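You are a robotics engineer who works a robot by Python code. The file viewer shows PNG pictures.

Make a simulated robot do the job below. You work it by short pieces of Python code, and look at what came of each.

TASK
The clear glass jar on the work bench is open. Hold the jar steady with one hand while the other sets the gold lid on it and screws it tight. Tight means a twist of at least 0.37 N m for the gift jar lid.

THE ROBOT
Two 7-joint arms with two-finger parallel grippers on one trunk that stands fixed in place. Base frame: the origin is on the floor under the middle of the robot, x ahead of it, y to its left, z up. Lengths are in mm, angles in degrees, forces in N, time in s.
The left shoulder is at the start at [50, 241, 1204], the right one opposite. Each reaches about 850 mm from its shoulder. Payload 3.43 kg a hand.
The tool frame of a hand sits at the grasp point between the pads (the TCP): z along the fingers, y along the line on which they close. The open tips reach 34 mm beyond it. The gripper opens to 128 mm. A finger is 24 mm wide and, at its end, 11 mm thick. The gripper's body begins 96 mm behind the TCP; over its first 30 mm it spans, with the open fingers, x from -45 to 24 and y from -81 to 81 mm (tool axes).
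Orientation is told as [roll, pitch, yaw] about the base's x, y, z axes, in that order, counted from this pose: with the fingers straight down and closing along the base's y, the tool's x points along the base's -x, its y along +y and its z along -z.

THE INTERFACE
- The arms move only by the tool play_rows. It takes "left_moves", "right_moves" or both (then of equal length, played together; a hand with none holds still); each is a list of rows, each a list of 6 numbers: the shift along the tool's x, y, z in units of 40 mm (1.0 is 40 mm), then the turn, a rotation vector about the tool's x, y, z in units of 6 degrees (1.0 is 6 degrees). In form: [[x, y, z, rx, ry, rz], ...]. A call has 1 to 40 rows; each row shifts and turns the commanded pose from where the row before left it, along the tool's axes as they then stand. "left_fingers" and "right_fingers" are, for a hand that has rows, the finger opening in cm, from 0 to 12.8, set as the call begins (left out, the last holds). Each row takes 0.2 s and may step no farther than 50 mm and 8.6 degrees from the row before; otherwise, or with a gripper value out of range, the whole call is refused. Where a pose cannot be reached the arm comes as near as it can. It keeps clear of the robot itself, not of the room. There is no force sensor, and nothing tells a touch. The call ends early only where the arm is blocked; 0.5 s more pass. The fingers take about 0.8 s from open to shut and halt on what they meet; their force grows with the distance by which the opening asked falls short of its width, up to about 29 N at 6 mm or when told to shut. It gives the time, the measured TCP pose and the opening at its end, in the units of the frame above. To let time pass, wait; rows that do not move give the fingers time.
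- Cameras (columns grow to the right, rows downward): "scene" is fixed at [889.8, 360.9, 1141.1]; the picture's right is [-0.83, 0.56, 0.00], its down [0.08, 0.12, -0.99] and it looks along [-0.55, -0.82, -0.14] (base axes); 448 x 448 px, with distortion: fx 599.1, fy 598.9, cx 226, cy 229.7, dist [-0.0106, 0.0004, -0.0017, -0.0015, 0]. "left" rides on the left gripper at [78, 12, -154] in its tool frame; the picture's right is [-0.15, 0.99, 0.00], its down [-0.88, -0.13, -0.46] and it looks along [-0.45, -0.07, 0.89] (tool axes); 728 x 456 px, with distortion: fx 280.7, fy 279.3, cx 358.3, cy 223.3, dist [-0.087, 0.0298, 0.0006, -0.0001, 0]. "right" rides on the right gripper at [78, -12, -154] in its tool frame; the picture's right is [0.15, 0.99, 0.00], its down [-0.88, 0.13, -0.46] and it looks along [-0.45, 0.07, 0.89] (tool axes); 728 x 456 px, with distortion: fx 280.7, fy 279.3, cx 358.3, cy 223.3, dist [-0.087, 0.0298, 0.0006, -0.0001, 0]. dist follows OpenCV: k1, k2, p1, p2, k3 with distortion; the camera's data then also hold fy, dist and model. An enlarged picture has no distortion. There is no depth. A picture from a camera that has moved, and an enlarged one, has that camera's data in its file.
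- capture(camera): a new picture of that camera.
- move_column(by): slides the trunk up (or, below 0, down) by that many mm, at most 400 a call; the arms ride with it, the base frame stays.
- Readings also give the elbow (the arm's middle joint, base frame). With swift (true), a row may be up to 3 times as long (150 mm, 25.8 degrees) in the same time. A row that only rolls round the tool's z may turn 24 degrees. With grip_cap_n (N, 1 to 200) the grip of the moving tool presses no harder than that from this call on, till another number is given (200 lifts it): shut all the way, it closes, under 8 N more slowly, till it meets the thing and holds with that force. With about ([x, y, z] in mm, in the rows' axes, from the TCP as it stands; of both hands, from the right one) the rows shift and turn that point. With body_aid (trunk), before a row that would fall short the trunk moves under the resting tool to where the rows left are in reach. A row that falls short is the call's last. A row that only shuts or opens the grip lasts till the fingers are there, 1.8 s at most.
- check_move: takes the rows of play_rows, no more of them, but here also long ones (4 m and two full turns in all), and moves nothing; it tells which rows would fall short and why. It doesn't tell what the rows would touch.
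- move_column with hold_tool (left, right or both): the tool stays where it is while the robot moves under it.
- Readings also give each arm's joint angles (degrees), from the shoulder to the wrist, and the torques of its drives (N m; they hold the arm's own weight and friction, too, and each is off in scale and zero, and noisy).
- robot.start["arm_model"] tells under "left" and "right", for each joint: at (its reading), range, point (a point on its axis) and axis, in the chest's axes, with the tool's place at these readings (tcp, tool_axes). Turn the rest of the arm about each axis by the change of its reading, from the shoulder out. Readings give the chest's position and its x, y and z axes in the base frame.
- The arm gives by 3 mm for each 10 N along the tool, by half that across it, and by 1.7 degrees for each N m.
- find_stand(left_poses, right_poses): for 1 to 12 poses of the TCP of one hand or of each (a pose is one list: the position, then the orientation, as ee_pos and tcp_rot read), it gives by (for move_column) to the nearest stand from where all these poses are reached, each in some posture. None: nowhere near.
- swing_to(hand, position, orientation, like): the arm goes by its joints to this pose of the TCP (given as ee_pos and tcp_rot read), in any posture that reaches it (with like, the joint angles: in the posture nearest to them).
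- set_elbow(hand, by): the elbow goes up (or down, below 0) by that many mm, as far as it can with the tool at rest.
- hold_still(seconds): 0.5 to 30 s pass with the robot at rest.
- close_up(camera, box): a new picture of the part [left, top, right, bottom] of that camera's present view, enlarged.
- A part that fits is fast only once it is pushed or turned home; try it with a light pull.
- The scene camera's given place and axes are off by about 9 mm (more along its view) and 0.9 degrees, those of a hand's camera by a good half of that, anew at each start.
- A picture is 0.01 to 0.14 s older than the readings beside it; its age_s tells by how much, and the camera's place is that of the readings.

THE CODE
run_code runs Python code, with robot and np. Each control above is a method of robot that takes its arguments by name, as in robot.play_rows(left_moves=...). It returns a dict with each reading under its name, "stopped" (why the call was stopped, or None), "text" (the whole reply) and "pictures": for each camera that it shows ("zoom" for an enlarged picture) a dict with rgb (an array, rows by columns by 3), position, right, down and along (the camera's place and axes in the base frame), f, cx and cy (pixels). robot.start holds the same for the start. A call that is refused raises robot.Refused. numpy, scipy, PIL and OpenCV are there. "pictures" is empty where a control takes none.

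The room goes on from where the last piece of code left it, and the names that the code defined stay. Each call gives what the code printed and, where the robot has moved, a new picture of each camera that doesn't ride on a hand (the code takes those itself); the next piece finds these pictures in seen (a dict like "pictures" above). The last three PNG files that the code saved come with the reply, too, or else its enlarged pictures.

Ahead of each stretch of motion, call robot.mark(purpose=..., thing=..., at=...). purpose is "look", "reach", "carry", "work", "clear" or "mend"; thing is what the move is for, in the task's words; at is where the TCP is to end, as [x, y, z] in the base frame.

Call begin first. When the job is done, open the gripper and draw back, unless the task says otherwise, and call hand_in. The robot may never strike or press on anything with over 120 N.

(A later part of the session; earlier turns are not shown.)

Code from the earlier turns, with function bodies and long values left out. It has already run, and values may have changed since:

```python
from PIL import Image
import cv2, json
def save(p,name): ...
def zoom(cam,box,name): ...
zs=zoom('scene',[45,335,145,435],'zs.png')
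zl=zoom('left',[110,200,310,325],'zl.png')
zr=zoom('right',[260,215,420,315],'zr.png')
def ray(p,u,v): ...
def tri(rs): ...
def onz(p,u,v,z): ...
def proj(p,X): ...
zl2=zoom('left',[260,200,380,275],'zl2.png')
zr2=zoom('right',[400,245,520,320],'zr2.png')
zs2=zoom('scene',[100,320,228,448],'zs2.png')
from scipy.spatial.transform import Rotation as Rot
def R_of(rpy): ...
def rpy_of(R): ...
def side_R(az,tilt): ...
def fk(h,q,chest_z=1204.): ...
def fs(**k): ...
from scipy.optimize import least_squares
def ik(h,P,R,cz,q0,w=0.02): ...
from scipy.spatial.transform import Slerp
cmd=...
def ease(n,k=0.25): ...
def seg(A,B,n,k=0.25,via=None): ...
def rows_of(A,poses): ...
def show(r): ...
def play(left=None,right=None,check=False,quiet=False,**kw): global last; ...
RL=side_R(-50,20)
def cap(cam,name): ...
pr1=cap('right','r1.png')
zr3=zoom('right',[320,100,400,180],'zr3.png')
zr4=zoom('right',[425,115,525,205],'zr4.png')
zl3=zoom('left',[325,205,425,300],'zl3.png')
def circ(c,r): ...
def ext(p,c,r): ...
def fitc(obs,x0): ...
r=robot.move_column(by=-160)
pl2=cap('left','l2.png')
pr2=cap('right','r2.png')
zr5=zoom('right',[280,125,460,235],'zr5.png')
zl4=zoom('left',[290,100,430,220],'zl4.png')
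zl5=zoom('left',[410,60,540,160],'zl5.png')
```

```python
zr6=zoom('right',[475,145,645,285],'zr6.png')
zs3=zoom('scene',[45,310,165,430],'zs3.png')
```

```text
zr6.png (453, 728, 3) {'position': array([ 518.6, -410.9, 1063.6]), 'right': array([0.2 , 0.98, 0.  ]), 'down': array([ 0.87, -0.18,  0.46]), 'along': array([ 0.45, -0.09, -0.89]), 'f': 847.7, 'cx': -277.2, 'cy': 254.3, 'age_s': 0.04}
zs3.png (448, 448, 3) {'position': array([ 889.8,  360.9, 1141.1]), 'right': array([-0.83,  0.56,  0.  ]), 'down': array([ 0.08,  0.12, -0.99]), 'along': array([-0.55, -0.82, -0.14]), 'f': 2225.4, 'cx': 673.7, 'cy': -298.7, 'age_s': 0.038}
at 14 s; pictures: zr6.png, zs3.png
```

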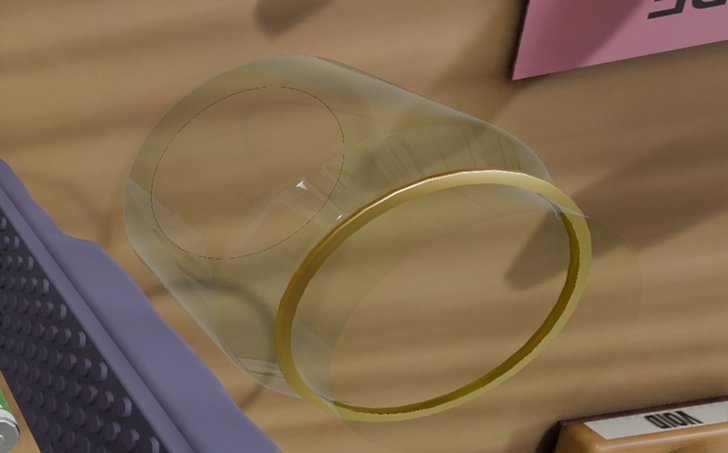

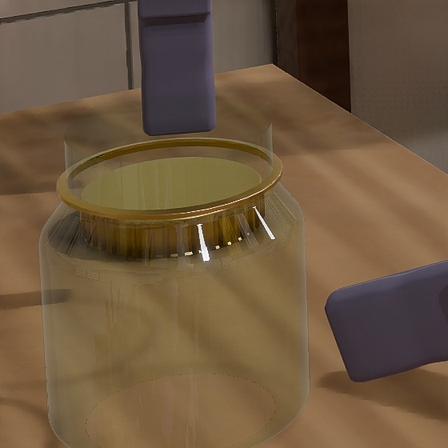

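```python
def corr(p,e):
    B=np.stack([p['right'],p['down'],p['along']],1).astype(float)
    q=dict(p);q['position']=np.array(p['position'])+B@e[:3]
    B2=B@Rot.from_rotvec(np.radians(e[3:])).as_matrix()
    q['right'],q['down'],q['along']=B2.T;return q
def tool(r,h): return np.array(r[h+'_ee_pos']),R_of(r[h+'_tcp_rot'])
TL2,TR2=tool(r,'left'),tool(r,'right')
def W(T,v): return T[0]+T[1]@np.array(v,float)
nan=np.nan
C_obs={'ring':[('r',zr4,[272,536,152,405]),('l',zl3,[223,463,66,251]),('s',zs,[68,340,55,152]),('l',zl4,[196,466,45,192]),('r',zr6,[275,592,169,421]),('s',zs3,[56,283,139,220])],
 'base':[('r',zr4,[210,398,117,301]),('l',zl3,[280,458,232,383]),('l',zl4,[277,466,286,413]),('r',zr6,[151,344,86,259]),('s',zs,[102,330,336,437])],
 'lid':[('r',zr3,[223,483,101,367]),('r',zr,[147,314,189,nan]),('l',zl,[127,261,175,279]),('r',zr5,[167,477,75,372]),('l',zl5,[197,437,249,364]),('s',zs3,[80,264,156,nan])]}
P_obs={'c1':[('l',zl2,132,382),('s',zs2,117,422),('r',zr4,548,110),('r',zr6,512,79),('l',pl2,332,239.5)],
 'c2':[('r',zr2,199,125),('s',zs2,330,358),('r',pr1,513,82),('l',pl2,399,276),('r',pr2,622,80)],
 'b1':[('l',zl3,271,43),('l',zl4,270,89)],
 'R':[('l',zl2,414,286),('r',zr2,425,284)],'E':[('l',zl2,219,309),('r',zr2,252,265)]}
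# finger features: (cam,pic,u,v,tool pose,(sx,sy,thick))
F_obs=[('r',zr5,76,191,TR2,(1,-49,0)),('r',zr5,629,268,TR2,(1,49,0)),('r',zr5,597,382,TR2,(-1,49,0)),
 ('l',zl5,431,99,TR2,(-1,-49,0)),('l',zl5,503,118,TR2,(1,-49,0)),
 ('l',zl4,70,379,TL2,(1,-59.9,0)),('l',zl4,682,292,TL2,(1,59.9,0)),('l',zl4,683,402,TL2,(-1,59.9,0))]
Cn=list(C_obs);Pn=list(P_obs)
x0=np.r_[np.zeros(18),[648,-272,900,33],[648,-272,825,28],[597,-425,835,34],[635,-195,820],[555,-197,820],[714,-316,870],[617,-101,820],[618,-162,820],[11,34]]
def unpack(x): return {'l':x[0:6],'r':x[6:12],'s':x[12:18]}
def res(x,verbose=False):
    E=unpack(x);o=[]
    o+=list(x[0:3]/3)+list(x[3:6]/.35)+list(x[6:9]/3)+list(x[9:12]/.35)+list(x[12:15]/[5,5,9])+list(x[15:18]/.6)
    for i,n in enumerate(Cn):
        c=x[18+4*i:22+4*i]
        for k,p,e in C_obs[n]:
            e=np.array(e,float);d=(ext(corr(p,E[k]),c[:3],c[3])-e)*np.linalg.norm(c[:3]-p['position'])/p['f']
            if verbose:print(n,k,d)
            o+=list(d[~np.isnan(e)]/1.0)
    for i,n in enumerate(Pn):
        X=x[30+3*i:33+3*i]
        for k,p,u,v in P_obs[n]:
            d=(proj(corr(p,E[k]),X)[0]-[u,v])*np.linalg.norm(X-p['position'])/p['f']
            if verbose:print(n,k,d)
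            o+=list(d/1.0)
    hw,tz=x[-2:]
    for k,p,u,v,T,(sx,y,_) in F_obs:
        X=W(T,[sx*hw,y,tz]);d=(proj(corr(p,E[k]),X)[0]-[u,v])*np.linalg.norm(X-p['position'])/p['f']
        if verbose:print('F',k,d)
        o+=list(d/1.0)
    o+=[(hw-11)/1,(tz-33.5)/.7,(x[18]-x[22])/.3,(x[19]-x[23])/.3,(x[32]-x[35])/.3,(x[32]-x[41])/.3,(x[32]-x[44])/.3]
    return np.array(o)
s=least_squares(res,x0,loss='soft_l1');res(s.x,True);X=s.x;E=unpack(X)
print(E);print(X[18:30].reshape(3,4));print(X[30:45].reshape(-1,3),X[-2:])
```

```text
ring r [-0.14  0.02 -0.39 -0.26]
ring l [ 0.96  0.96 -0.81 -0.31]
ring s [ 0.07  0.16  0.32 -0.32]
ring l [-0.53 -0.57  1.3   0.11]
ring r [ 0.27 -0.1  -0.14  0.47]
ring s [ 0.24  0.31  0.26 -0.39]
base r [-0.12 -0.4   0.15  0.43]
base l [ 1.08  1.04 -0.76 -0.58]
base l [-0.61 -0.61  0.92  0.94]
base r [0.39 0.38 0.76 0.57]
base s [0.09 0.02 0.01 0.48]
lid r [-0.33  0.08 -0.52  0.05]
lid r [ 0.56 -0.22 -0.02   nan]
lid l [-0.34 -1.06  0.1   0.18]
lid r [ 0.39  0.72 -0.05  0.41]
lid l [0.06 0.06 0.92 0.94]
lid s [-0.16 -1.19 -0.28   nan]
c1 l [ 0.39 -0.12]
c1 s [ 0.24 -0.18]
c1 r [-0.71 -0.4 ]
c1 r [-0.16  0.18]
c1 l [-0.83  0.13]
c2 r [ 0.19 -0.33]
c2 s [-0.07  0.16]
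c2 r [-0.51 -0.54]
c2 l [ 0.05 -0.31]
c2 r [0.51 0.67]
b1 l [ 0.73 -0.13]
b1 l [-0.66  0.12]
R l [-0.23 -0.26]
R r [0.13 0.39]
E l [-0.16  0.15]
E r [ 0.17 -0.05]
F r [ 0.25 -0.45]
F r [-1.1 -0.2]
F r [-1.27 -0.49]
F l [ 1.16 -0.3 ]
F l [ 0.23 -0.21]
F l [ 1.77 -0.92]
F l [-0.88  0.03]
F l [-0.94 -0.56]
{'l': array([-3.53, -0.55, -5.89,  0.08, -0.41, -0.14]), 'r': array([-2.65,  6.9 , -0.69, -0.02, -0.26, -0.01]), 's': array([ 4.26,  0.23,  1.08, -0.03, -1.01,  0.08])}
[[ 656.56 -274.63  896.9    34.19]
 [ 656.42 -274.63  819.28   29.1 ]
 [ 601.16 -429.53  834.25   33.97]]
[[ 638.43 -202.18  821.57]
 [ 562.29 -202.35  821.56]
 [ 721.37 -318.01  869.23]
 [ 615.94 -108.48  821.55]
 [ 616.15 -169.1   821.56]] [11.4  32.89]
at 14 s; pictures: none, as the robot has not moved
```

```python
J=np.array([656.5,-274.6]);dL=np.array([np.cos(np.radians(-50)),np.sin(np.radians(-50))])
GL=(np.r_[J-8*dL,856.],RL);GR=(np.array([601,-429.5,857.]),R_of([0,0,-20]))
pL=seg(cmd['left'],GL,9,0.35);pR=seg(cmd['right'],GR,9,0.35,via=[601,-429.5,885])
c=play(pL,pR,check=True)
if 'every row' in c['text']:
    robot.mark(purpose='reach',thing='clear glass jar (left hand) and gold lid (right hand)',at=[float(v) for v in GL[0]])
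    r=play(pL,pR,left_fingers=11.0,right_fingers=8.8)
    pl3=cap('left','l3.png');pr3=cap('right','r3.png')
    zl6=zoom('left',[240,60,600,300],'zl6.png')
```

```text
every row is in reach
left [652.2, -269.7, 858.1] [0.3, 70.1, 130.1] w 109.8 q [83.4, -15.1, -104.3, 43.7, 44.6, -10.8, -127.3] tq [15.76, -1.13, 7.47, -0.25, -0.21, 0.84, 0.01]
   cmd [ 651.36 -268.47  856.  ] [ -0.  70. 130.]
right [601.3, -428.6, 857.9] [0.2, -0.2, -20.2] w 87.9 q [99.4, 39.2, -101.5, 42.1, -80.9, 91.4, -157.6] tq [15.86, -1.82, 4.14, -0.54, 0.11, -0.01, -0.07]
   cmd [ 601.  -429.5  857. ] [  0.   0. -20.]
stopped None clock 17.6 chest [1.1, -0.2, 1045.2]
zl6.png (453, 728, 3) {'position': array([ 567.4, -185.7,  984.3]), 'right': array([-0.79, -0.6 , -0.14]), 'down': array([-0.37,  0.64, -0.67]), 'along': array([ 0.49, -0.48, -0.73]), 'f': 495.8, 'cx': 244.9, 'cy': 309.6, 'age_s': 0.039}
at 18 s; pictures: scene, l3.png, r3.png, zl6.png
```

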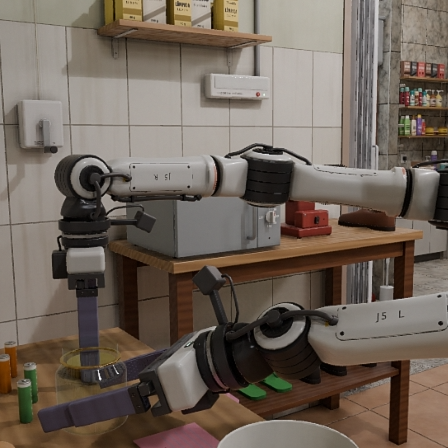

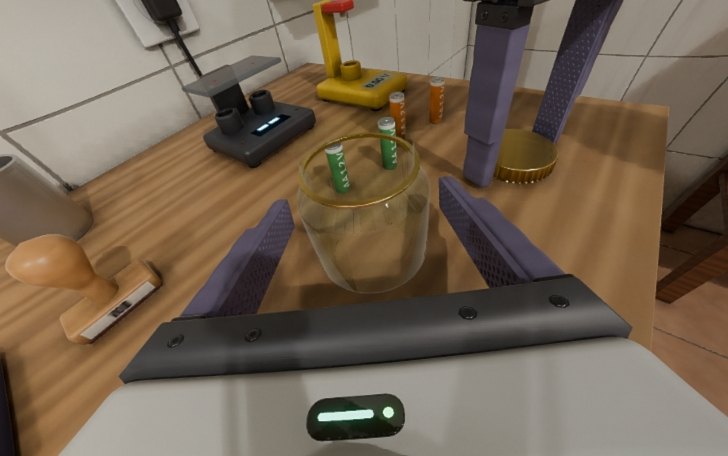

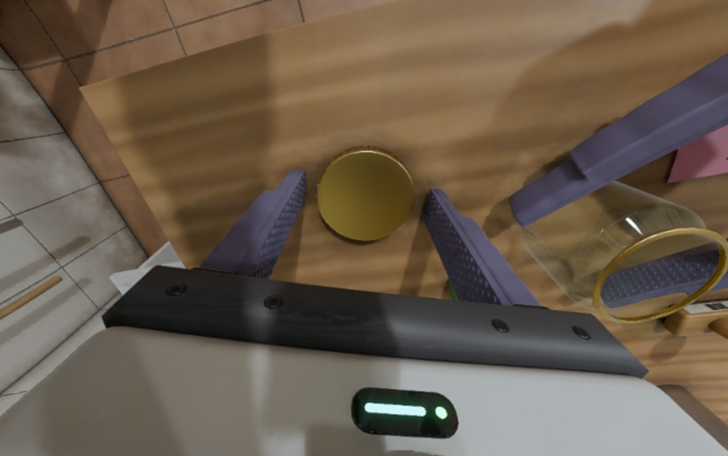

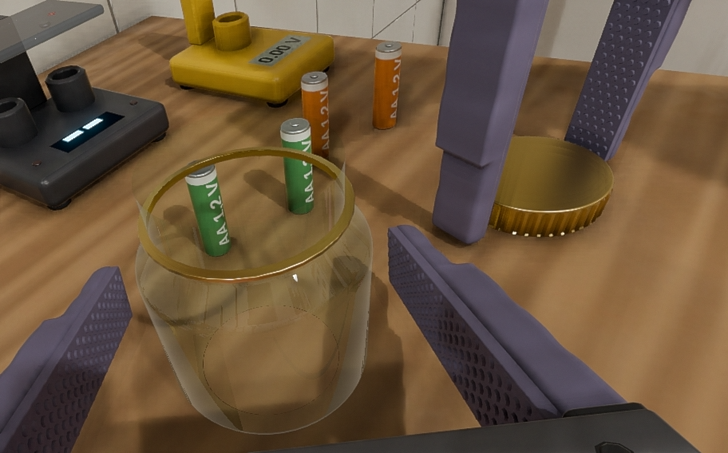

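```python
import io,contextlib
def zq(cam,box):
    return robot.close_up(camera=cam,box=box)['pictures']['zoom']
def overlay(p,k,curves,name,pts=()):
    im=np.ascontiguousarray(np.asarray(p['rgb']).astype(np.uint8)).copy();q=corr(p,E[k])
    for c in curves:
        for u in proj(q,c)[::4]: cv2.circle(im,(int(round(u[0])),int(round(u[1]))),1,(255,0,0),-1)
    for P in pts:
        u=proj(q,P)[0];cv2.circle(im,(int(round(u[0])),int(round(u[1]))),2,(0,255,255),-1)
    Image.fromarray(im).save(name)
TL3,TR3=tool(r,'left'),tool(r,'right')
tips=[W(TR3,[a*12,b*44,33.5]) for a in(-1,1) for b in(-1,1)]
zr7=zq('right',[280,135,460,255]);overlay(zr7,'r',[circ([601,-429.5,834.2],34)],'zr7.png',tips)
zl7=zq('left',[450,115,580,200]);overlay(zl7,'l',[circ([601,-429.5,834.2],34),circ([601,-429.5,819.5],34)],'zl7.png',tips)
zl8=zq('left',[260,115,470,300]);overlay(zl8,'l',[circ([656.5,-274.6,896.9],34.2),circ([656.5,-274.6,819.3],29.1),circ([656.5,-274.6,912],31.2)],'zl8.png',[W(TL3,[a*12,b*55,33.5]) for a in(-1,1) for b in(-1,1)])
```

```text
at 18 s; pictures: zr7.png, zl7.png, zl8.png
```

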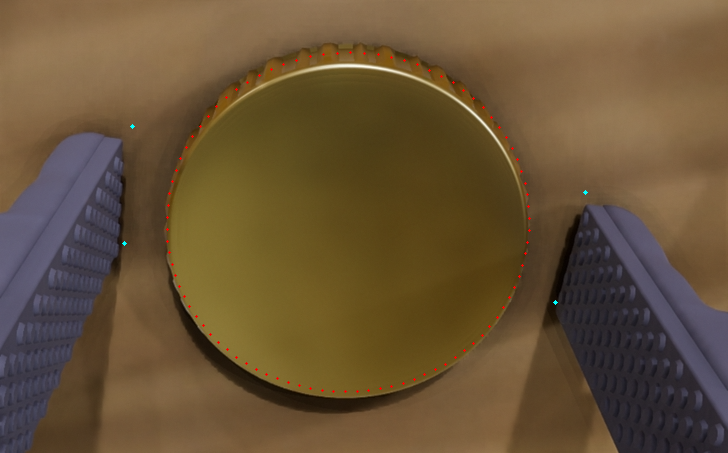

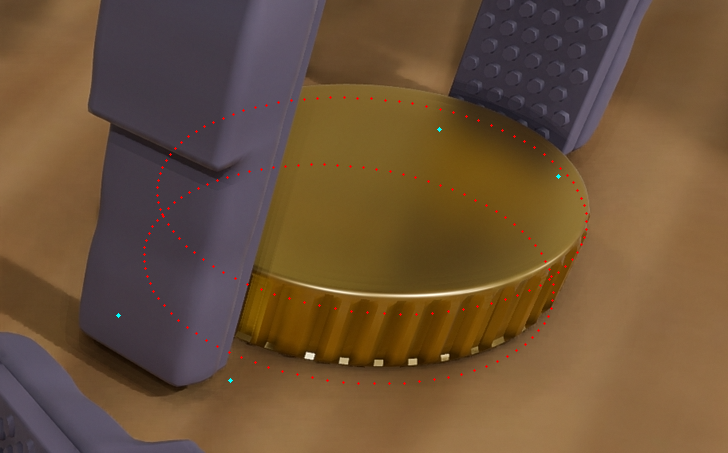

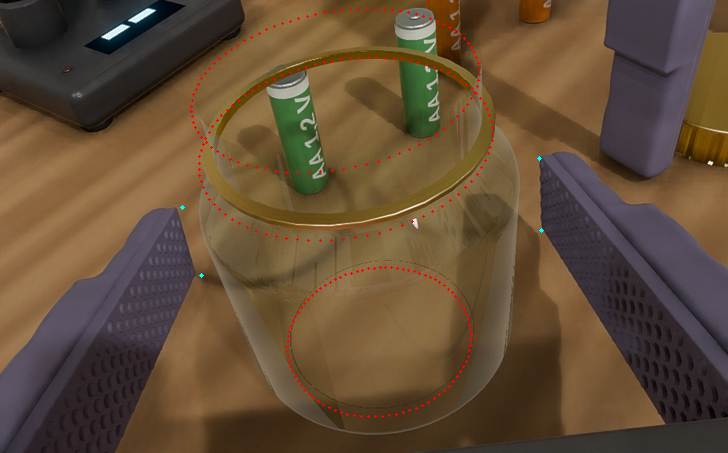

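```python
robot.mark(purpose='reach',thing='clear glass jar (left hand) and gold lid (right hand)',at=[float(v) for v in GL[0]])
r=play([cmd['left']],[cmd['right']],left_fingers=0,right_fingers=0)
TL4,TR4=tool(r,'left'),tool(r,'right')
zr8=zq('right',[280,135,460,255]);save(zr8,'zr8.png')
zl9=zq('left',[450,115,580,200]);save(zl9,'zl9.png')
zl10=zq('left',[260,115,470,300]);save(zl10,'zl10.png')
```

```text
left [652.0, -270.0, 858.3] [0.2, 70.1, 130.0] w 77.3 q [83.2, -15.1, -104.2, 43.6, 44.3, -10.8, -127.2] tq [13.85, -1.22, 6.45, -0.28, -0.13, 0.46, 0.03]
   cmd [ 651.36 -268.47  856.  ] [ -0.  70. 130.]
right [601.1, -428.6, 858.1] [0.2, -0.2, -20.2] w 66.8 q [99.4, 39.3, -101.5, 42.2, -81.0, 91.4, -157.6] tq [15.98, -2.13, 4.16, -0.68, 0.09, -0.02, -0.06]
   cmd [ 601.  -429.5  857. ] [  0.   0. -20.]
stopped None clock 18.7 chest [0.9, -0.1, 1045.3]
at 19 s; pictures: scene, zr8.png, zl9.png, zl10.png
```

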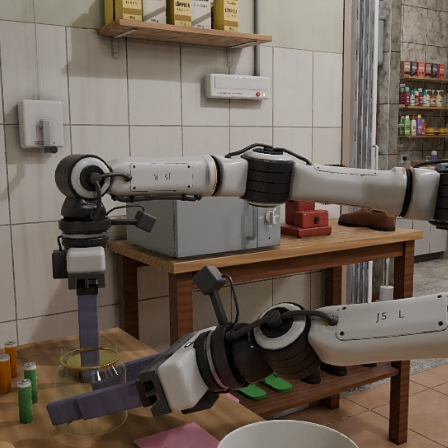

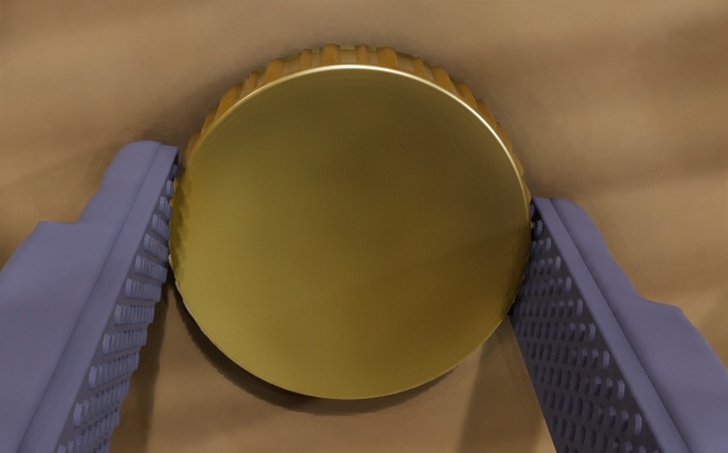

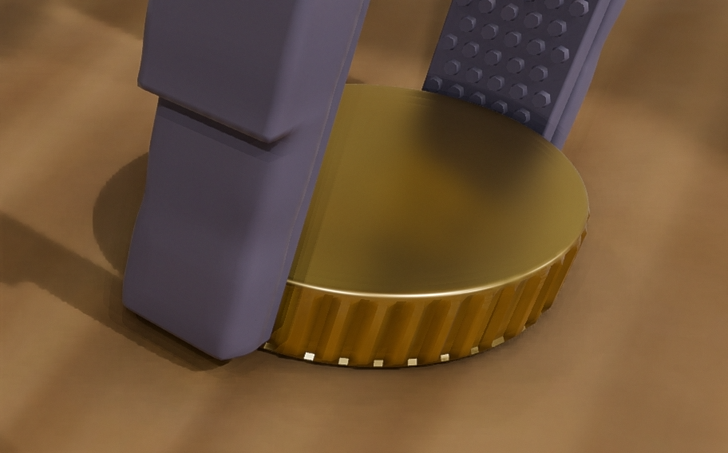

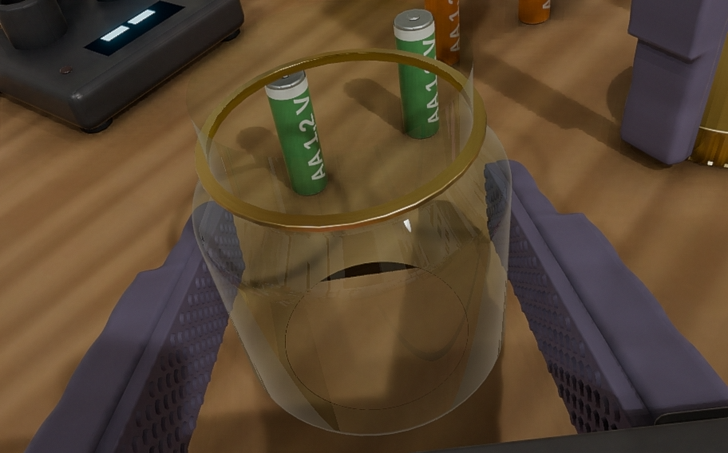

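```python
def bez(A,B,ctrl,n,k=0.3):
    sl=Slerp([0,1],Rot.from_matrix([A[1],B[1]]))
    from scipy.special import comb
    Pp=np.array([A[0]]+list(ctrl)+[B[0]],float);m=len(Pp)-1
    t=np.linspace(0,1,400);C=sum(comb(m,i)*(t**i*(1-t)**(m-i))[:,None]*Pp[i] for i in range(m+1))
    L=np.r_[0,np.cumsum(np.linalg.norm(np.diff(C,axis=0),axis=1))];L/=L[-1]
    return [(np.array([np.interp(s,L,C[:,j]) for j in range(3)]),sl(s).as_matrix()) for s in np.clip(ease(n,k),0,1)]
dJ=np.array([-40.,11.,0])
A=cmd['left'];HL=(A[0]+dJ+[0,0,-0.3],A[1])
pL=bez(A,HL,[A[0]+[0,0,6],HL[0]+[0,0,6]],9,0.35);pL+=[pL[-1]]*6
A=cmd['right'];HR=(np.array([617.,-263.5,961.]),R_of([0,0,5]))
pR=bez(A,HR,[A[0]+[0,0,115],A[0]+[3,25,118]],15,0.3)
for P,_ in pR: print(P,end=' ')
c=play(pL,pR,check=True)
if 'every row' in c['text']:
    robot.mark(purpose='carry',thing='gold lid, to the mouth of the jar held by the left hand',at=[float(v) for v in HR[0]])
    r=play(pL,pR)
    TL5,TR5=tool(r,'left'),tool(r,'right')
    pr5=cap('right','r5.png');pl5=cap('left','l5.png')
    zs5=zq('scene',[75,305,195,425]);save(zs5,'zs5.png')
```

```text
[ 601.   -429.5   859.61] [ 601.01 -429.42  867.44] [ 601.05 -429.06  880.48] [ 601.19 -427.81  898.7 ] [ 601.62 -423.9   921.84] [ 602.58 -414.73  943.31] [ 604.34 -397.25  958.5 ] [ 606.52 -374.91  965.08] [ 608.76 -351.61  966.8 ] [ 610.97 -328.24  966.32] [ 613.16 -304.9   964.79] [ 614.85 -286.78  963.24] [ 616.04 -273.85  962.02] [ 616.76 -266.09  961.26] [ 617.  -263.5  961. ] every row is in reach
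left [610.8, -257.3, 859.9] [0.3, 70.2, 130.0] w 78.8 q [78.3, -6.6, -93.7, 62.2, 26.0, -22.7, -120.6] tq [12.84, -1.78, 6.44, 1.49, 0.29, 0.36, 0.03]
   cmd [ 611.36 -257.47  855.7 ] [ -0.  70. 130.]
right [614.8, -264.0, 960.6] [0.0, 0.0, 5.1] w 66.8 q [107.2, 22.1, -96.4, 40.5, -79.6, 102.1, -166.5] tq [17.33, -1.44, 3.8, -0.29, 0.15, -0.02, 0.01]
   cmd [ 617.  -263.5  961. ] [0. 0. 5.]
stopped None clock 22.2 chest [0.8, 0.1, 1045.3]
at 22 s; pictures: scene, r5.png, l5.png, zs5.png
```

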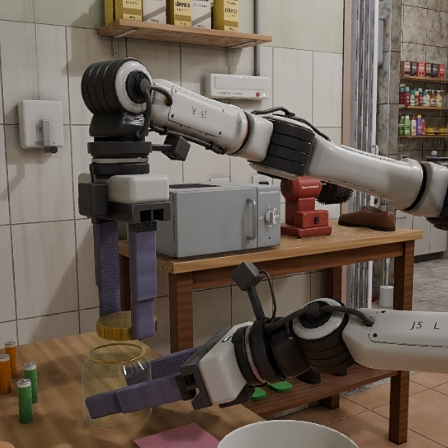

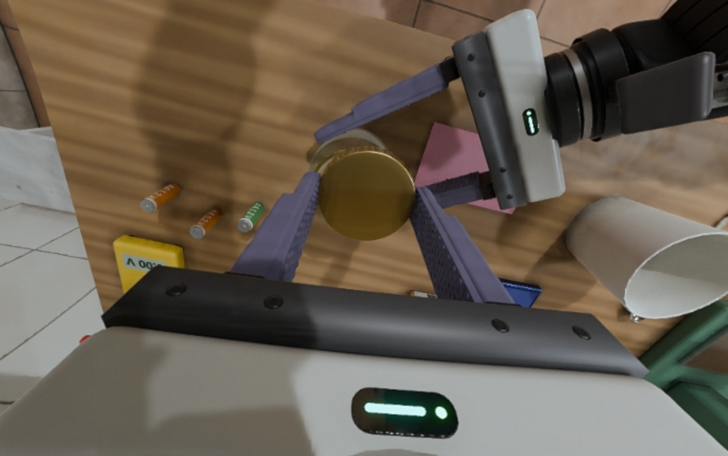

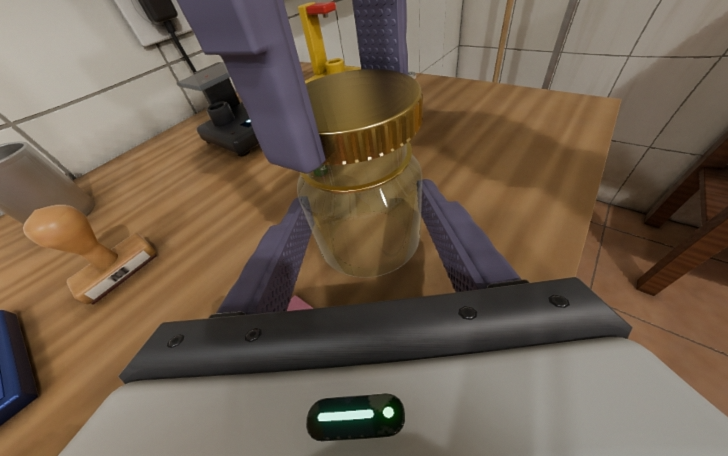

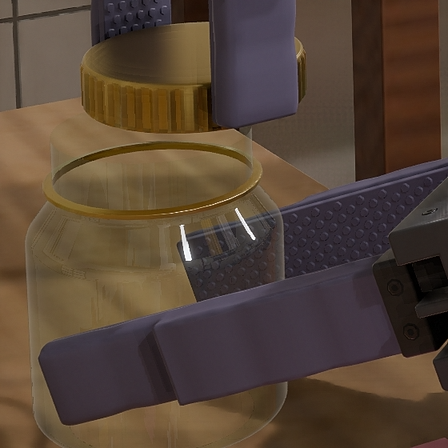

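```python
zl11=zq('left',[260,115,470,300]);save(zl11,'zl11.png')
zl12=zq('left',[230,50,480,210]);save(zl12,'zl12.png')
zs6=zq('scene',[70,330,180,440]);save(zs6,'zs6.png')
print(r['left_joint torques'])
```

```text
[12.84, -1.78, 6.44, 1.49, 0.29, 0.36, 0.03]
at 22 s; pictures: zl11.png, zl12.png, zs6.png
```

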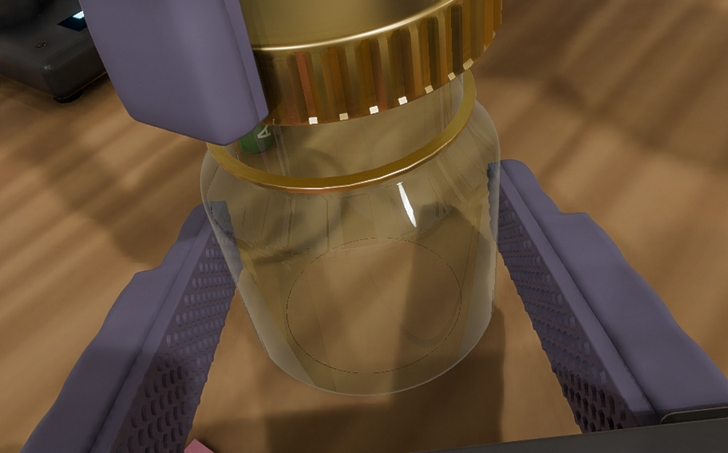

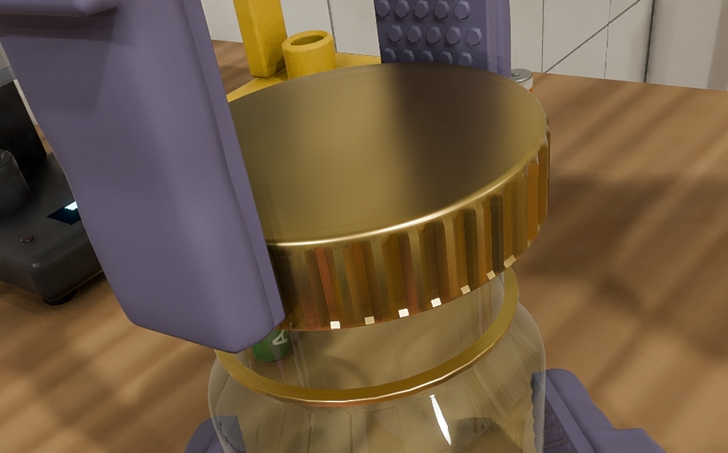

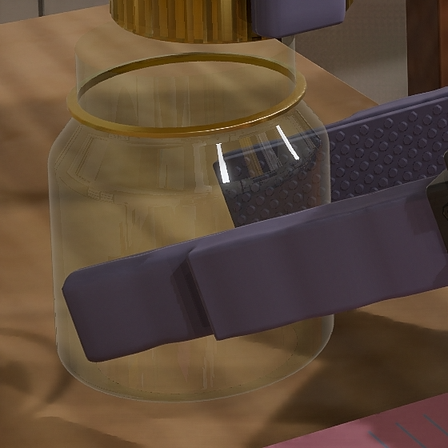

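```python
zr9=zq('right',[270,105,490,255]);save(zr9,'zr9.png')
```

```text
at 22 s; pictures: zr9.png
```

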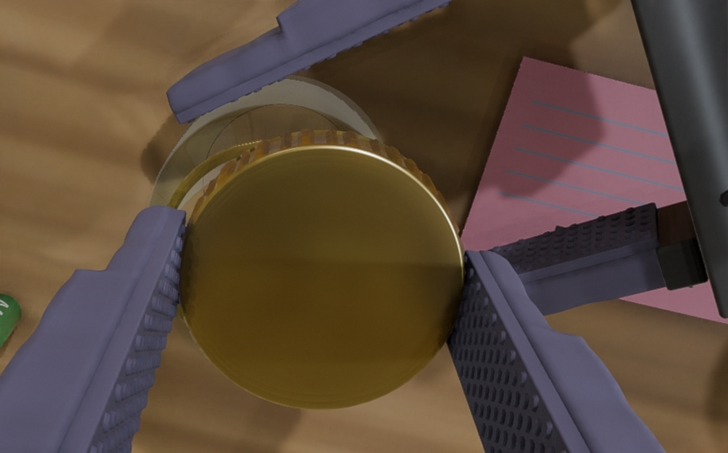

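```python
TP={'l0':[zl,zl2],'l1':[zl3],'l2':[zl4,zl5,pl2],'l4':[zl9,zl10,zl7,zl8],'l5':[zl11,zl12],'r0':[zr,zr2],'r1':[zr3,zr4,pr1],'r2':[zr5,zr6,pr2],'r4':[zr7,zr8],'r5':[zr9]}
pid={id(p):k for k,v in TP.items() for p in v};PK=list(TP)
C2=dict(C_obs)
C2['ring']=C_obs['ring']+[('l',zl8,[204,495,46,227])]
C2['base']=C_obs['base']+[('l',zl8,[290,475,260,408])]
C2['lid']=C_obs['lid']+[('r',zr7,[167,528,64,398]),('l',zl7,[nan,589,84,297])]
C2['ring5']=[('s',zs6,[66,307,54,139]),('s',zs5,[42,264,141,220]),('l',zl11,[nan,476,nan,194]),('l',zl12,[nan,519,nan,407])]
C2['base5']=[('l',zl11,[286,462,237,373])]
C2['lid5']=[('l',zl12,[nan,548,63,245]),('s',zs5,[81,305,23,86]),('r',zr9,[182,465,145,409])]
Cn2=list(C2);nC=len(Cn2)
y0=np.r_[X[:18],X[18:30],[625,-273,897,34],[625,-273,820,29],[615,-264,938,34],X[30:45],X[-2:],np.zeros(6*len(PK))]
iP=18+4*nC;iF=iP+15;iN=iF+2
def cam(x,k,p):
    e=x[{'l':0,'r':6,'s':12}[k]:][:6].copy()
    if k!='s' and id(p) in pid: e=e+x[iN+6*PK.index(pid[id(p)]):][:6]
    return corr(p,e)
def res2(x,verbose=False):
    o=list(x[0:3]/3)+list(x[3:6]/.35)+list(x[6:9]/3)+list(x[9:12]/.35)+list(x[12:15]/[5,5,9])+list(x[15:18]/.6)
    o+=list((x[iN:].reshape(-1,6)/[.9,.9,.9,.15,.15,.15]).ravel())
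    for i,n in enumerate(Cn2):
        c=x[18+4*i:22+4*i]
        for k,p,e in C2[n]:
            e=np.array(e,float);d=(ext(cam(x,k,p),c[:3],c[3])-e)*np.linalg.norm(c[:3]-p['position'])/p['f']
            if verbose:print(n,k,d)
            o+=list(d[~np.isnan(e)]/.5)
    for i,n in enumerate(Pn):
        Xp=x[iP+3*i:iP+3+3*i]
        for k,p,u,v in P_obs[n]:
            o+=list((proj(cam(x,k,p),Xp)[0]-[u,v])*np.linalg.norm(Xp-p['position'])/p['f']/.7)
    hw,tz=x[iF:iF+2]
    for k,p,u,v,T,(sx,y,_) in F_obs:
        Xp=W(T,[sx*hw,y,tz]);own=(k=='l')==(T is TL2)
        q=corr(p,x[{'l':0,'r':6}[k]:][:6]) if own else cam(x,k,p)
        d=(proj(q,Xp)[0]-[u,v])*np.linalg.norm(Xp-p['position'])/p['f']
        if verbose:print('F',k,d)
        o+=list(d/1.2)
    c=x[18:iP].reshape(-1,4);P=x[iP:iF].reshape(-1,3)
    o+=[(hw-11)/1,(tz-33.5)/.7,(c[0,0]-c[1,0])/.2,(c[0,1]-c[1,1])/.2,(P[0,2]-P[1,2])/.3,(P[0,2]-P[3,2])/.3,(P[0,2]-P[4,2])/.3,(P[0,2]-c[1,2]-.6)/.7,
        (c[3,3]-c[0,3])/.1,(c[4,3]-c[1,3])/.1,(c[5,3]-c[2,3])/.1,(c[3,2]-c[4,2]-c[0,2]+c[1,2])/.2,(c[5,2]-c[2,2]-103)/1]
    return np.array(o)
s=least_squares(res2,y0,loss='soft_l1');res2(s.x,True);Y=s.x;E=unpack(Y)
print(E);print(dict(zip(Cn2,Y[18:iP].reshape(-1,4))));print(Y[iP:iF].reshape(-1,3),Y[iF:iN]);print(dict(zip(PK,Y[iN:].reshape(-1,6))))
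```

```text
ring r [ 0.01  0.1  -0.12 -0.19]
ring l [ 0.15  0.07 -0.2   0.26]
ring s [-0.24 -0.12  0.11 -0.37]
ring l [-0.05 -0.02  0.54 -0.69]
ring r [-0.02 -0.32 -0.31  0.14]
ring s [-0.07  0.03  0.05 -0.44]
ring l [-0.41  0.46  0.22  0.17]
base r [ 0.07 -0.14  0.11  0.37]
base l [ 0.03  0.   -0.2  -0.  ]
base l [-0.15 -0.04  0.08  0.12]
base r [0.07 0.23 0.18 0.06]
base s [ 0.23  0.26 -0.28  0.35]
base l [ 0.1  -0.17 -0.18 -0.02]
lid r [-0.09  0.22 -0.23  0.18]
lid r [ 0.59 -0.35  0.06   nan]
lid l [ 0.21 -0.75  0.13 -0.03]
lid r [-0.1   0.21 -0.1   0.25]
lid l [0.09 0.04 0.14 0.12]
lid s [ 0.08 -0.86 -0.12   nan]
lid r [-0.03  0.03 -0.25  0.13]
lid l [  nan  0.03 -0.08  0.11]
ring5 s [ 0.09  0.2   0.13 -0.37]
ring5 s [ 0.02 -0.18  0.69 -0.15]
ring5 l [  nan  0.01   nan -0.17]
ring5 l [  nan -0.1    nan  0.03]
base5 l [ 0.21 -0.19  0.02  0.02]
lid5 l [  nan -0.01 -0.14  0.21]
lid5 s [ 0.45 -0.23 -0.1   0.41]
lid5 r [-0.39  0.11 -0.06  0.25]
F r [0.98 0.04]
F r [-0.24  0.14]
F r [-0.45 -0.02]
F l [ 0.53 -0.42]
F l [-0.11 -0.28]
F l [ 1.24 -0.73]
F l [-0.65 -0.09]
F l [-0.7  -0.41]
{'l': array([-3.86, -1.07, -4.15,  0.08, -0.3 , -0.03]), 'r': array([-3.27,  5.38, -0.18, -0.24, -0.31,  0.07]), 's': array([ 5.73,  0.21,  6.86, -0.15, -1.15,  0.43])}
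{'ring': array([ 656.2 , -276.01,  897.18,   34.03]), 'base': array([ 656.12, -276.07,  819.98,   29.  ]), 'lid': array([ 601.17, -430.37,  834.24,   33.86]), 'ring5': array([ 626.55, -272.77,  897.14,   34.06]), 'base5': array([ 626.47, -273.42,  819.95,   29.02]), 'lid5': array([ 615.57, -263.16,  938.42,   33.84])}
[[ 638.69 -203.54  821.7 ]
 [ 562.87 -203.6   821.63]
 [ 722.63 -321.62  867.4 ]
 [ 616.3  -109.73  821.69]
 [ 616.43 -170.3   821.7 ]] [11.48 33.41]
{'l0': array([-0.29,  0.28, -0.35, -0.1 , -0.21, -0.05]), 'l1': array([ 0.73, -0.31, -0.05,  0.11,  0.13, -0.02]), 'l2': array([-0.03, -0.3 , -0.11, -0.03,  0.02,  0.07]), 'l4': array([ 0.01,  1.81, -0.22, -0.03,  0.  ,  0.02]), 'l5': array([-0.31,  0.05,  0.19,  0.01, -0.02, -0.01]), 'r0': array([ 0.06, -0.06,  0.31,  0.03,  0.02, -0.02]), 'r1': array([ 0.03, -0.27, -0.08,  0.01, -0.03, -0.03]), 'r2': array([ 0.33,  0.49,  0.15, -0.05,  0.02,  0.06]), 'r4': array([-0.01, -0.48, -0.27,  0.04, -0.  , -0.  ]), 'r5': array([-0.96,  0.53, -0.34, -0.05, -0.07, -0.  ])}
at 22 s; pictures: none, as the robot has not moved
```

```python
def enh(p,name,curves=(),k='s',s=2):
    im=np.asarray(p['rgb']).astype(np.float32)
    b=cv2.GaussianBlur(im,(0,0),12);im=np.clip(b+(cv2.GaussianBlur(im,(0,0),.8)-b)*5,0,255).astype(np.uint8)
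    im=cv2.resize(im,None,fx=s,fy=s,interpolation=cv2.INTER_CUBIC)
    for c in curves:
        for u in proj(cam(Y,k,p),c)[::10]: cv2.circle(im,(int(round((u[0]+.5)*s)),int(round((u[1]+.5)*s))),1,(255,0,0),-1)
    Image.fromarray(im).save(name)
enh(zs6,'e1.png',[circ([626.5,-272.9,910],31),circ([626.5,-272.9,897.15],34)])
enh(zr6,'e2.png',[circ([656.2,-276,910],31)],'r',1.5)
A=cmd['right'];O=(A[0]+[10.9,-9.7,-7],A[1]);S=(O[0]+[0,0,-12],A[1])
play(right=seg(A,O,3)+seg(O,S,3)+[(S[0]-[0,0,.3*i],R_of([0,0,5-20*i])) for i in range(1,17)],check=True);
```

```text
every row is in reach
at 22 s; pictures: scene, e1.png, e2.png
```

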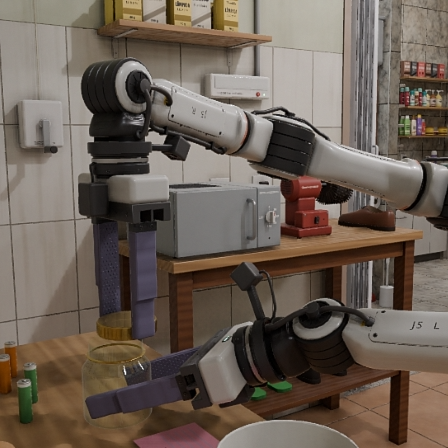

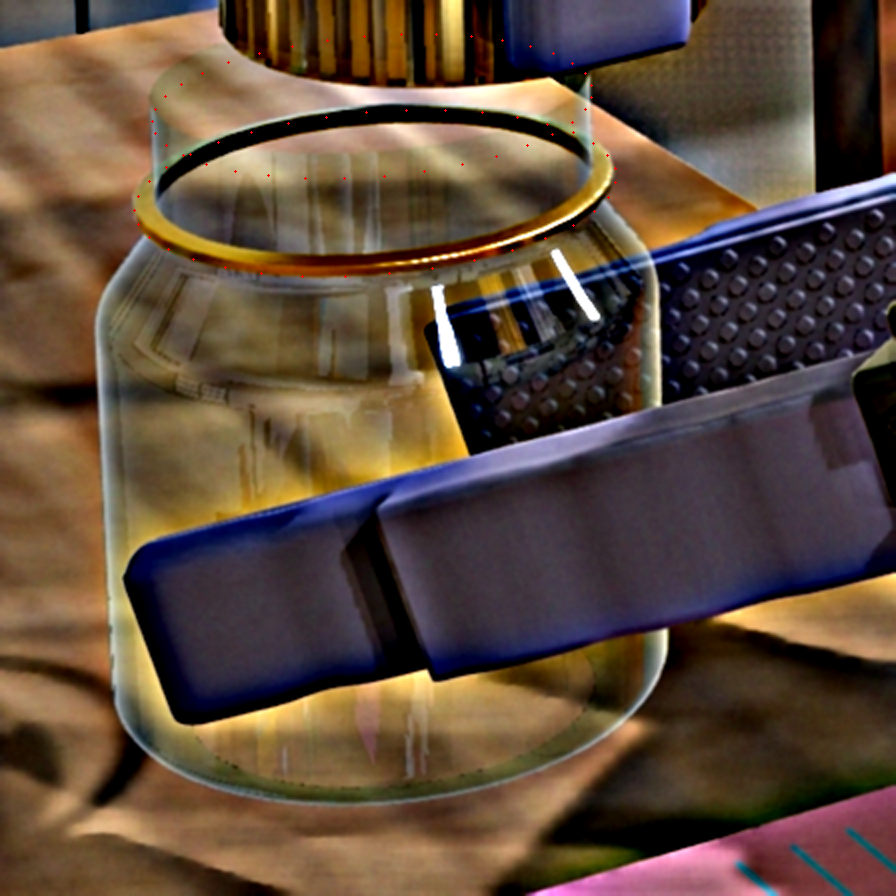

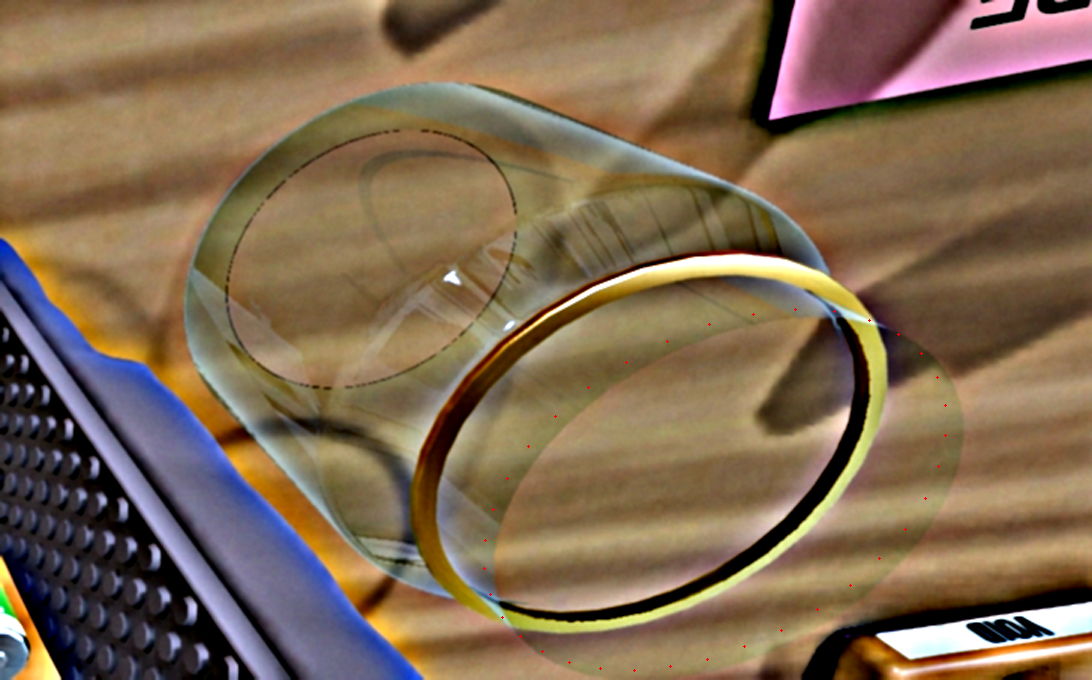

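```python
A=cmd['right'];O=(A[0]+[10.9,-9.7,-7.5],A[1])
robot.mark(purpose='carry',thing='gold lid, onto the mouth of the jar',at=[float(v) for v in O[0]])
r=play(right=bez(A,O,[A[0]+[9,-8,-1]],5,0.4))
zs7=zq('scene',[70,310,170,410]);save(zs7,'zs7.png')
zl13=zq('left',[230,60,480,220]);save(zl13,'zl13.png')
zr10=zq('right',[270,105,490,255]);save(zr10,'zr10.png')
```

```text
left [610.8, -257.3, 859.9] [0.3, 70.2, 130.0] w 78.8 q [78.3, -6.6, -93.7, 62.3, 26.0, -22.7, -120.6] tq [12.33, -1.78, 6.99, 1.24, 0.0, 0.25, 0.06]
   cmd [ 611.36 -257.47  855.7 ] [ -0.  70. 130.]
right [626.9, -272.1, 954.0] [0.0, 0.0, 5.1] w 66.8 q [106.0, 19.4, -96.9, 33.5, -80.3, 101.8, -171.1] tq [17.28, -2.01, 3.43, -0.15, 0.01, -0.09, -0.02]
   cmd [ 627.9 -273.2  953.5] [0. 0. 5.]
stopped None clock 23.4 chest [0.9, 0.1, 1045.2]
at 23 s; pictures: scene, zs7.png, zl13.png, zr10.png
```

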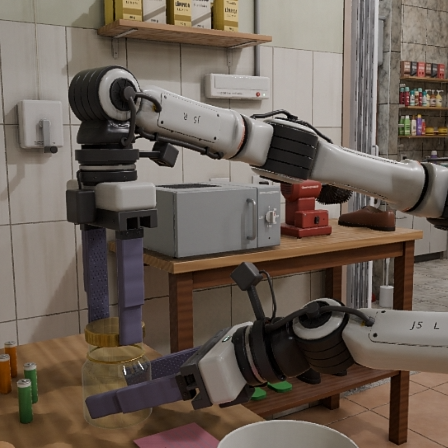

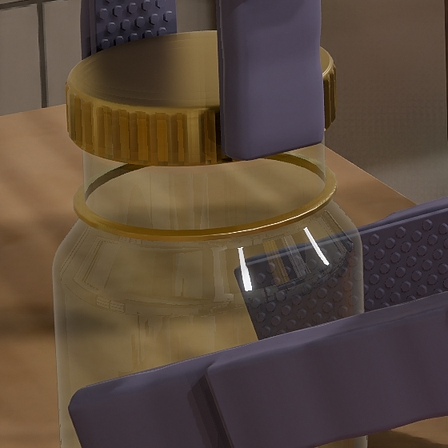

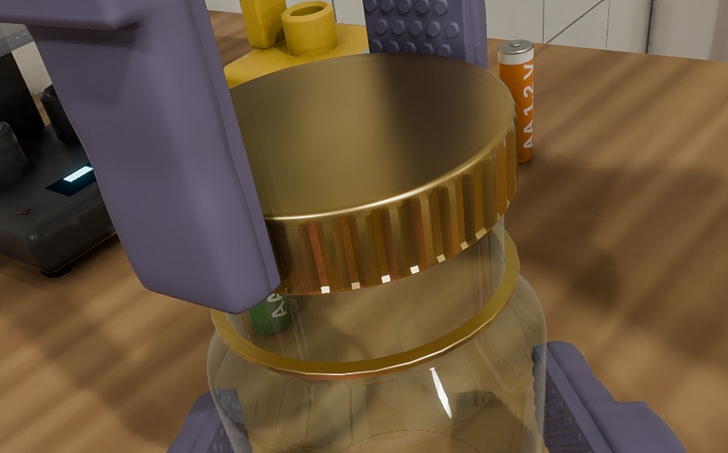

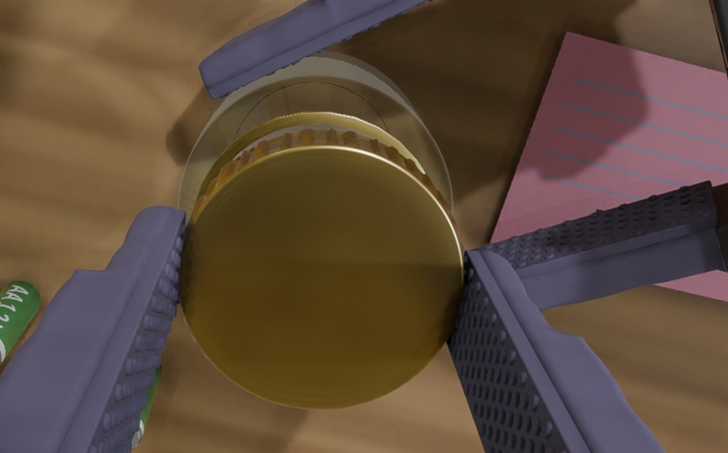

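```python
for p in(zl13,): pid[id(p)]='l5'
def fit_fixed_r(obs,x0,rad):
    def f(x):
        o=[]
        for k,p,e in obs:
            e=np.array(e,float);d=(ext(cam(Y,k,p),x,rad)-e)*np.linalg.norm(x-p['position'])/p['f'];o+=list(d[~np.isnan(e)])
        return np.array(o)
    s=least_squares(f,x0);return s.x,s.fun
print(fit_fixed_r([('l',zl13,[nan,516,53,219]),('s',zs7,[67,334,31,109])],[626,-273,931],33.84))
print(fit_fixed_r([('l',zl13,[nan,520,nan,380]),('s',zs7,[74,338,nan,241])],[626,-273,897],34.06))
overlay(zr10,'r',[circ([626.9,-272.5,897.1],34),circ([626.9,-272.5,931.5],33.8)],'o1.png')
overlay(zl13,'l',[circ([626.5,-272.8,897.1],34),circ([626.5,-272.8,931.5],33.8),circ([626.5,-272.8,917],34.2)],'o2.png')
```

```text
(array([ 626.72, -272.32,  930.86]), array([-0.01, -0.32, -0.04,  0.16, -0.06, -0.08,  0.41]))
(array([ 626.39, -272.83,  897.14]), array([ 0.03,  0.02, -0.24,  0.22, -0.01]))
at 23 s; pictures: o1.png, o2.png
```

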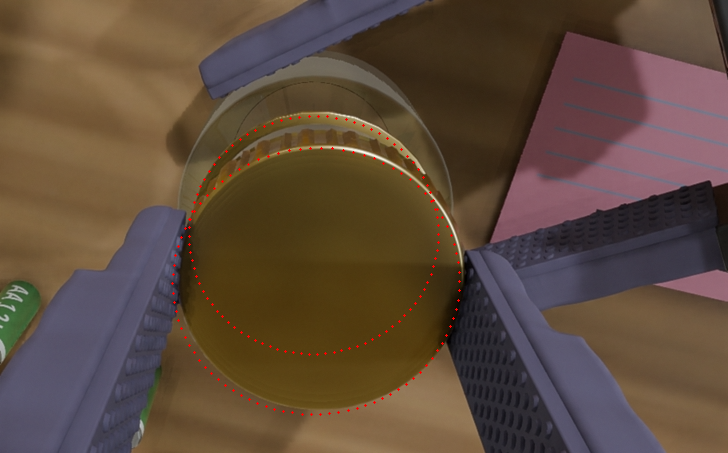

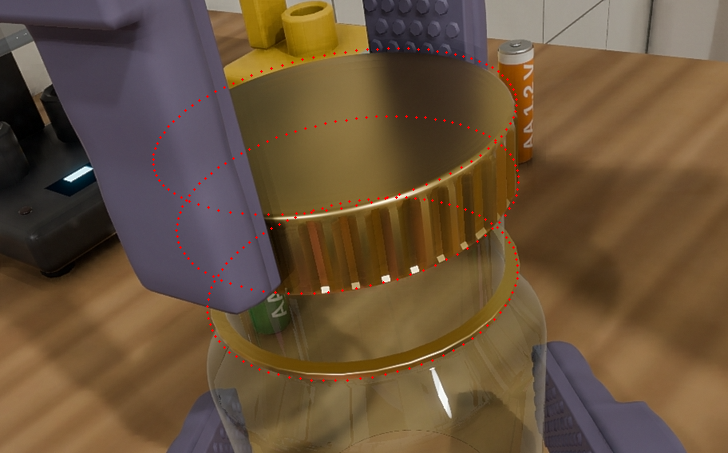

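```python
A=cmd['right'];S=(A[0]+[-0.3,-0.5,-11.5],A[1])
robot.mark(purpose='carry',thing='gold lid, set on the jar',at=[float(v) for v in S[0]])
r=play(right=seg(A,S,5,0.4))
def look(tag):
    a=zq('scene',[70,320,170,420]);save(a,'s_%s.png'%tag)
    b=zq('left',[230,80,480,300]);save(b,'l_%s.png'%tag);pid[id(b)]='l5'
    return a,b
sa,la=look('a')
```

```text
left [611.3, -256.9, 859.9] [0.4, 70.3, 130.2] w 78.9 q [78.1, -6.6, -93.5, 62.2, 25.7, -22.8, -120.4] tq [11.76, -2.06, 6.22, 2.02, -0.08, 0.33, -0.14]
   cmd [ 611.36 -257.47  855.7 ] [ -0.  70. 130.]
right [626.7, -272.7, 942.1] [0.0, 0.2, 5.1] w 66.8 q [105.0, 20.1, -96.9, 34.9, -80.5, 100.7, -170.3] tq [17.48, -2.19, 3.77, -0.56, 0.03, -1.21, -0.07]
   cmd [ 627.6 -273.7  942. ] [0. 0. 5.]
stopped None clock 24.8 chest [0.6, -0.2, 1045.3]
at 25 s; pictures: scene, s_a.png, l_a.png
```

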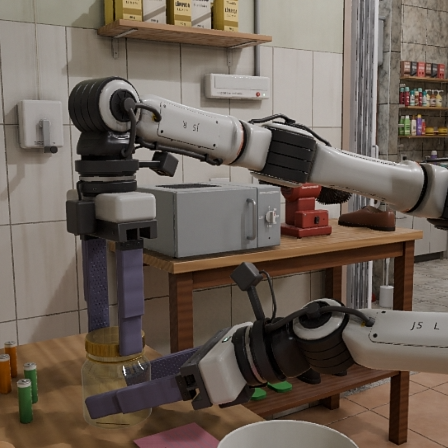

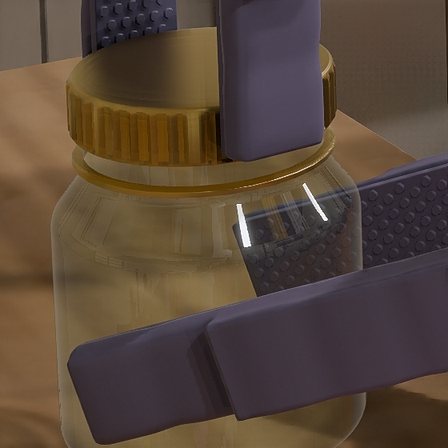

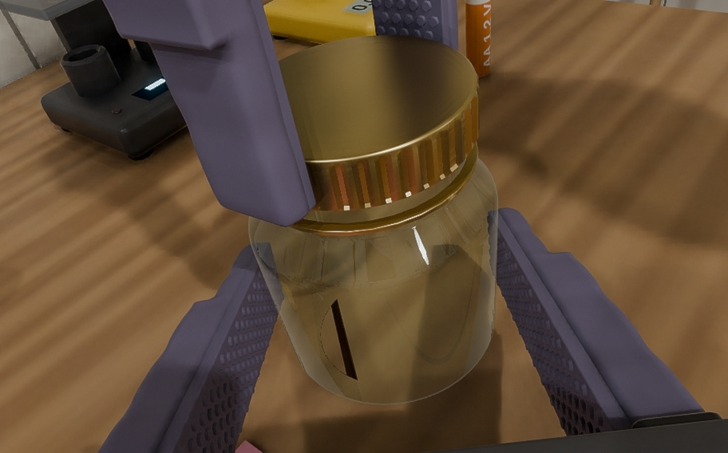

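```python
print(fit_fixed_r([('l',la,[nan,478,36,162]),('s',sa,[67,334,28,107])],[626,-273,921],33.84))
print(fit_fixed_r([('l',la,[nan,nan,nan,237]),('s',sa,[71,335,nan,197])],[626,-273,897],34.06))
a=zq('scene',[78,318,153,393]);im=cv2.resize(np.asarray(a['rgb']).astype(np.uint8),None,fx=2,fy=2,interpolation=cv2.INTER_CUBIC);Image.fromarray(im).save('sa2.png')
b=zq('left',[290,90,440,200]);save(b,'la2.png')
c=zq('right',[270,105,490,255]);save(c,'ra2.png')
```

```text
(array([ 627.  , -272.47,  919.43]), array([-0.04, -0.63, -0.2 ,  0.39, -0.06, -0.28,  0.99]))
(array([ 627.93, -270.88,  897.76]), array([-0.21, -0.27,  0.41,  0.18]))
at 25 s; pictures: sa2.png, la2.png, ra2.png
```

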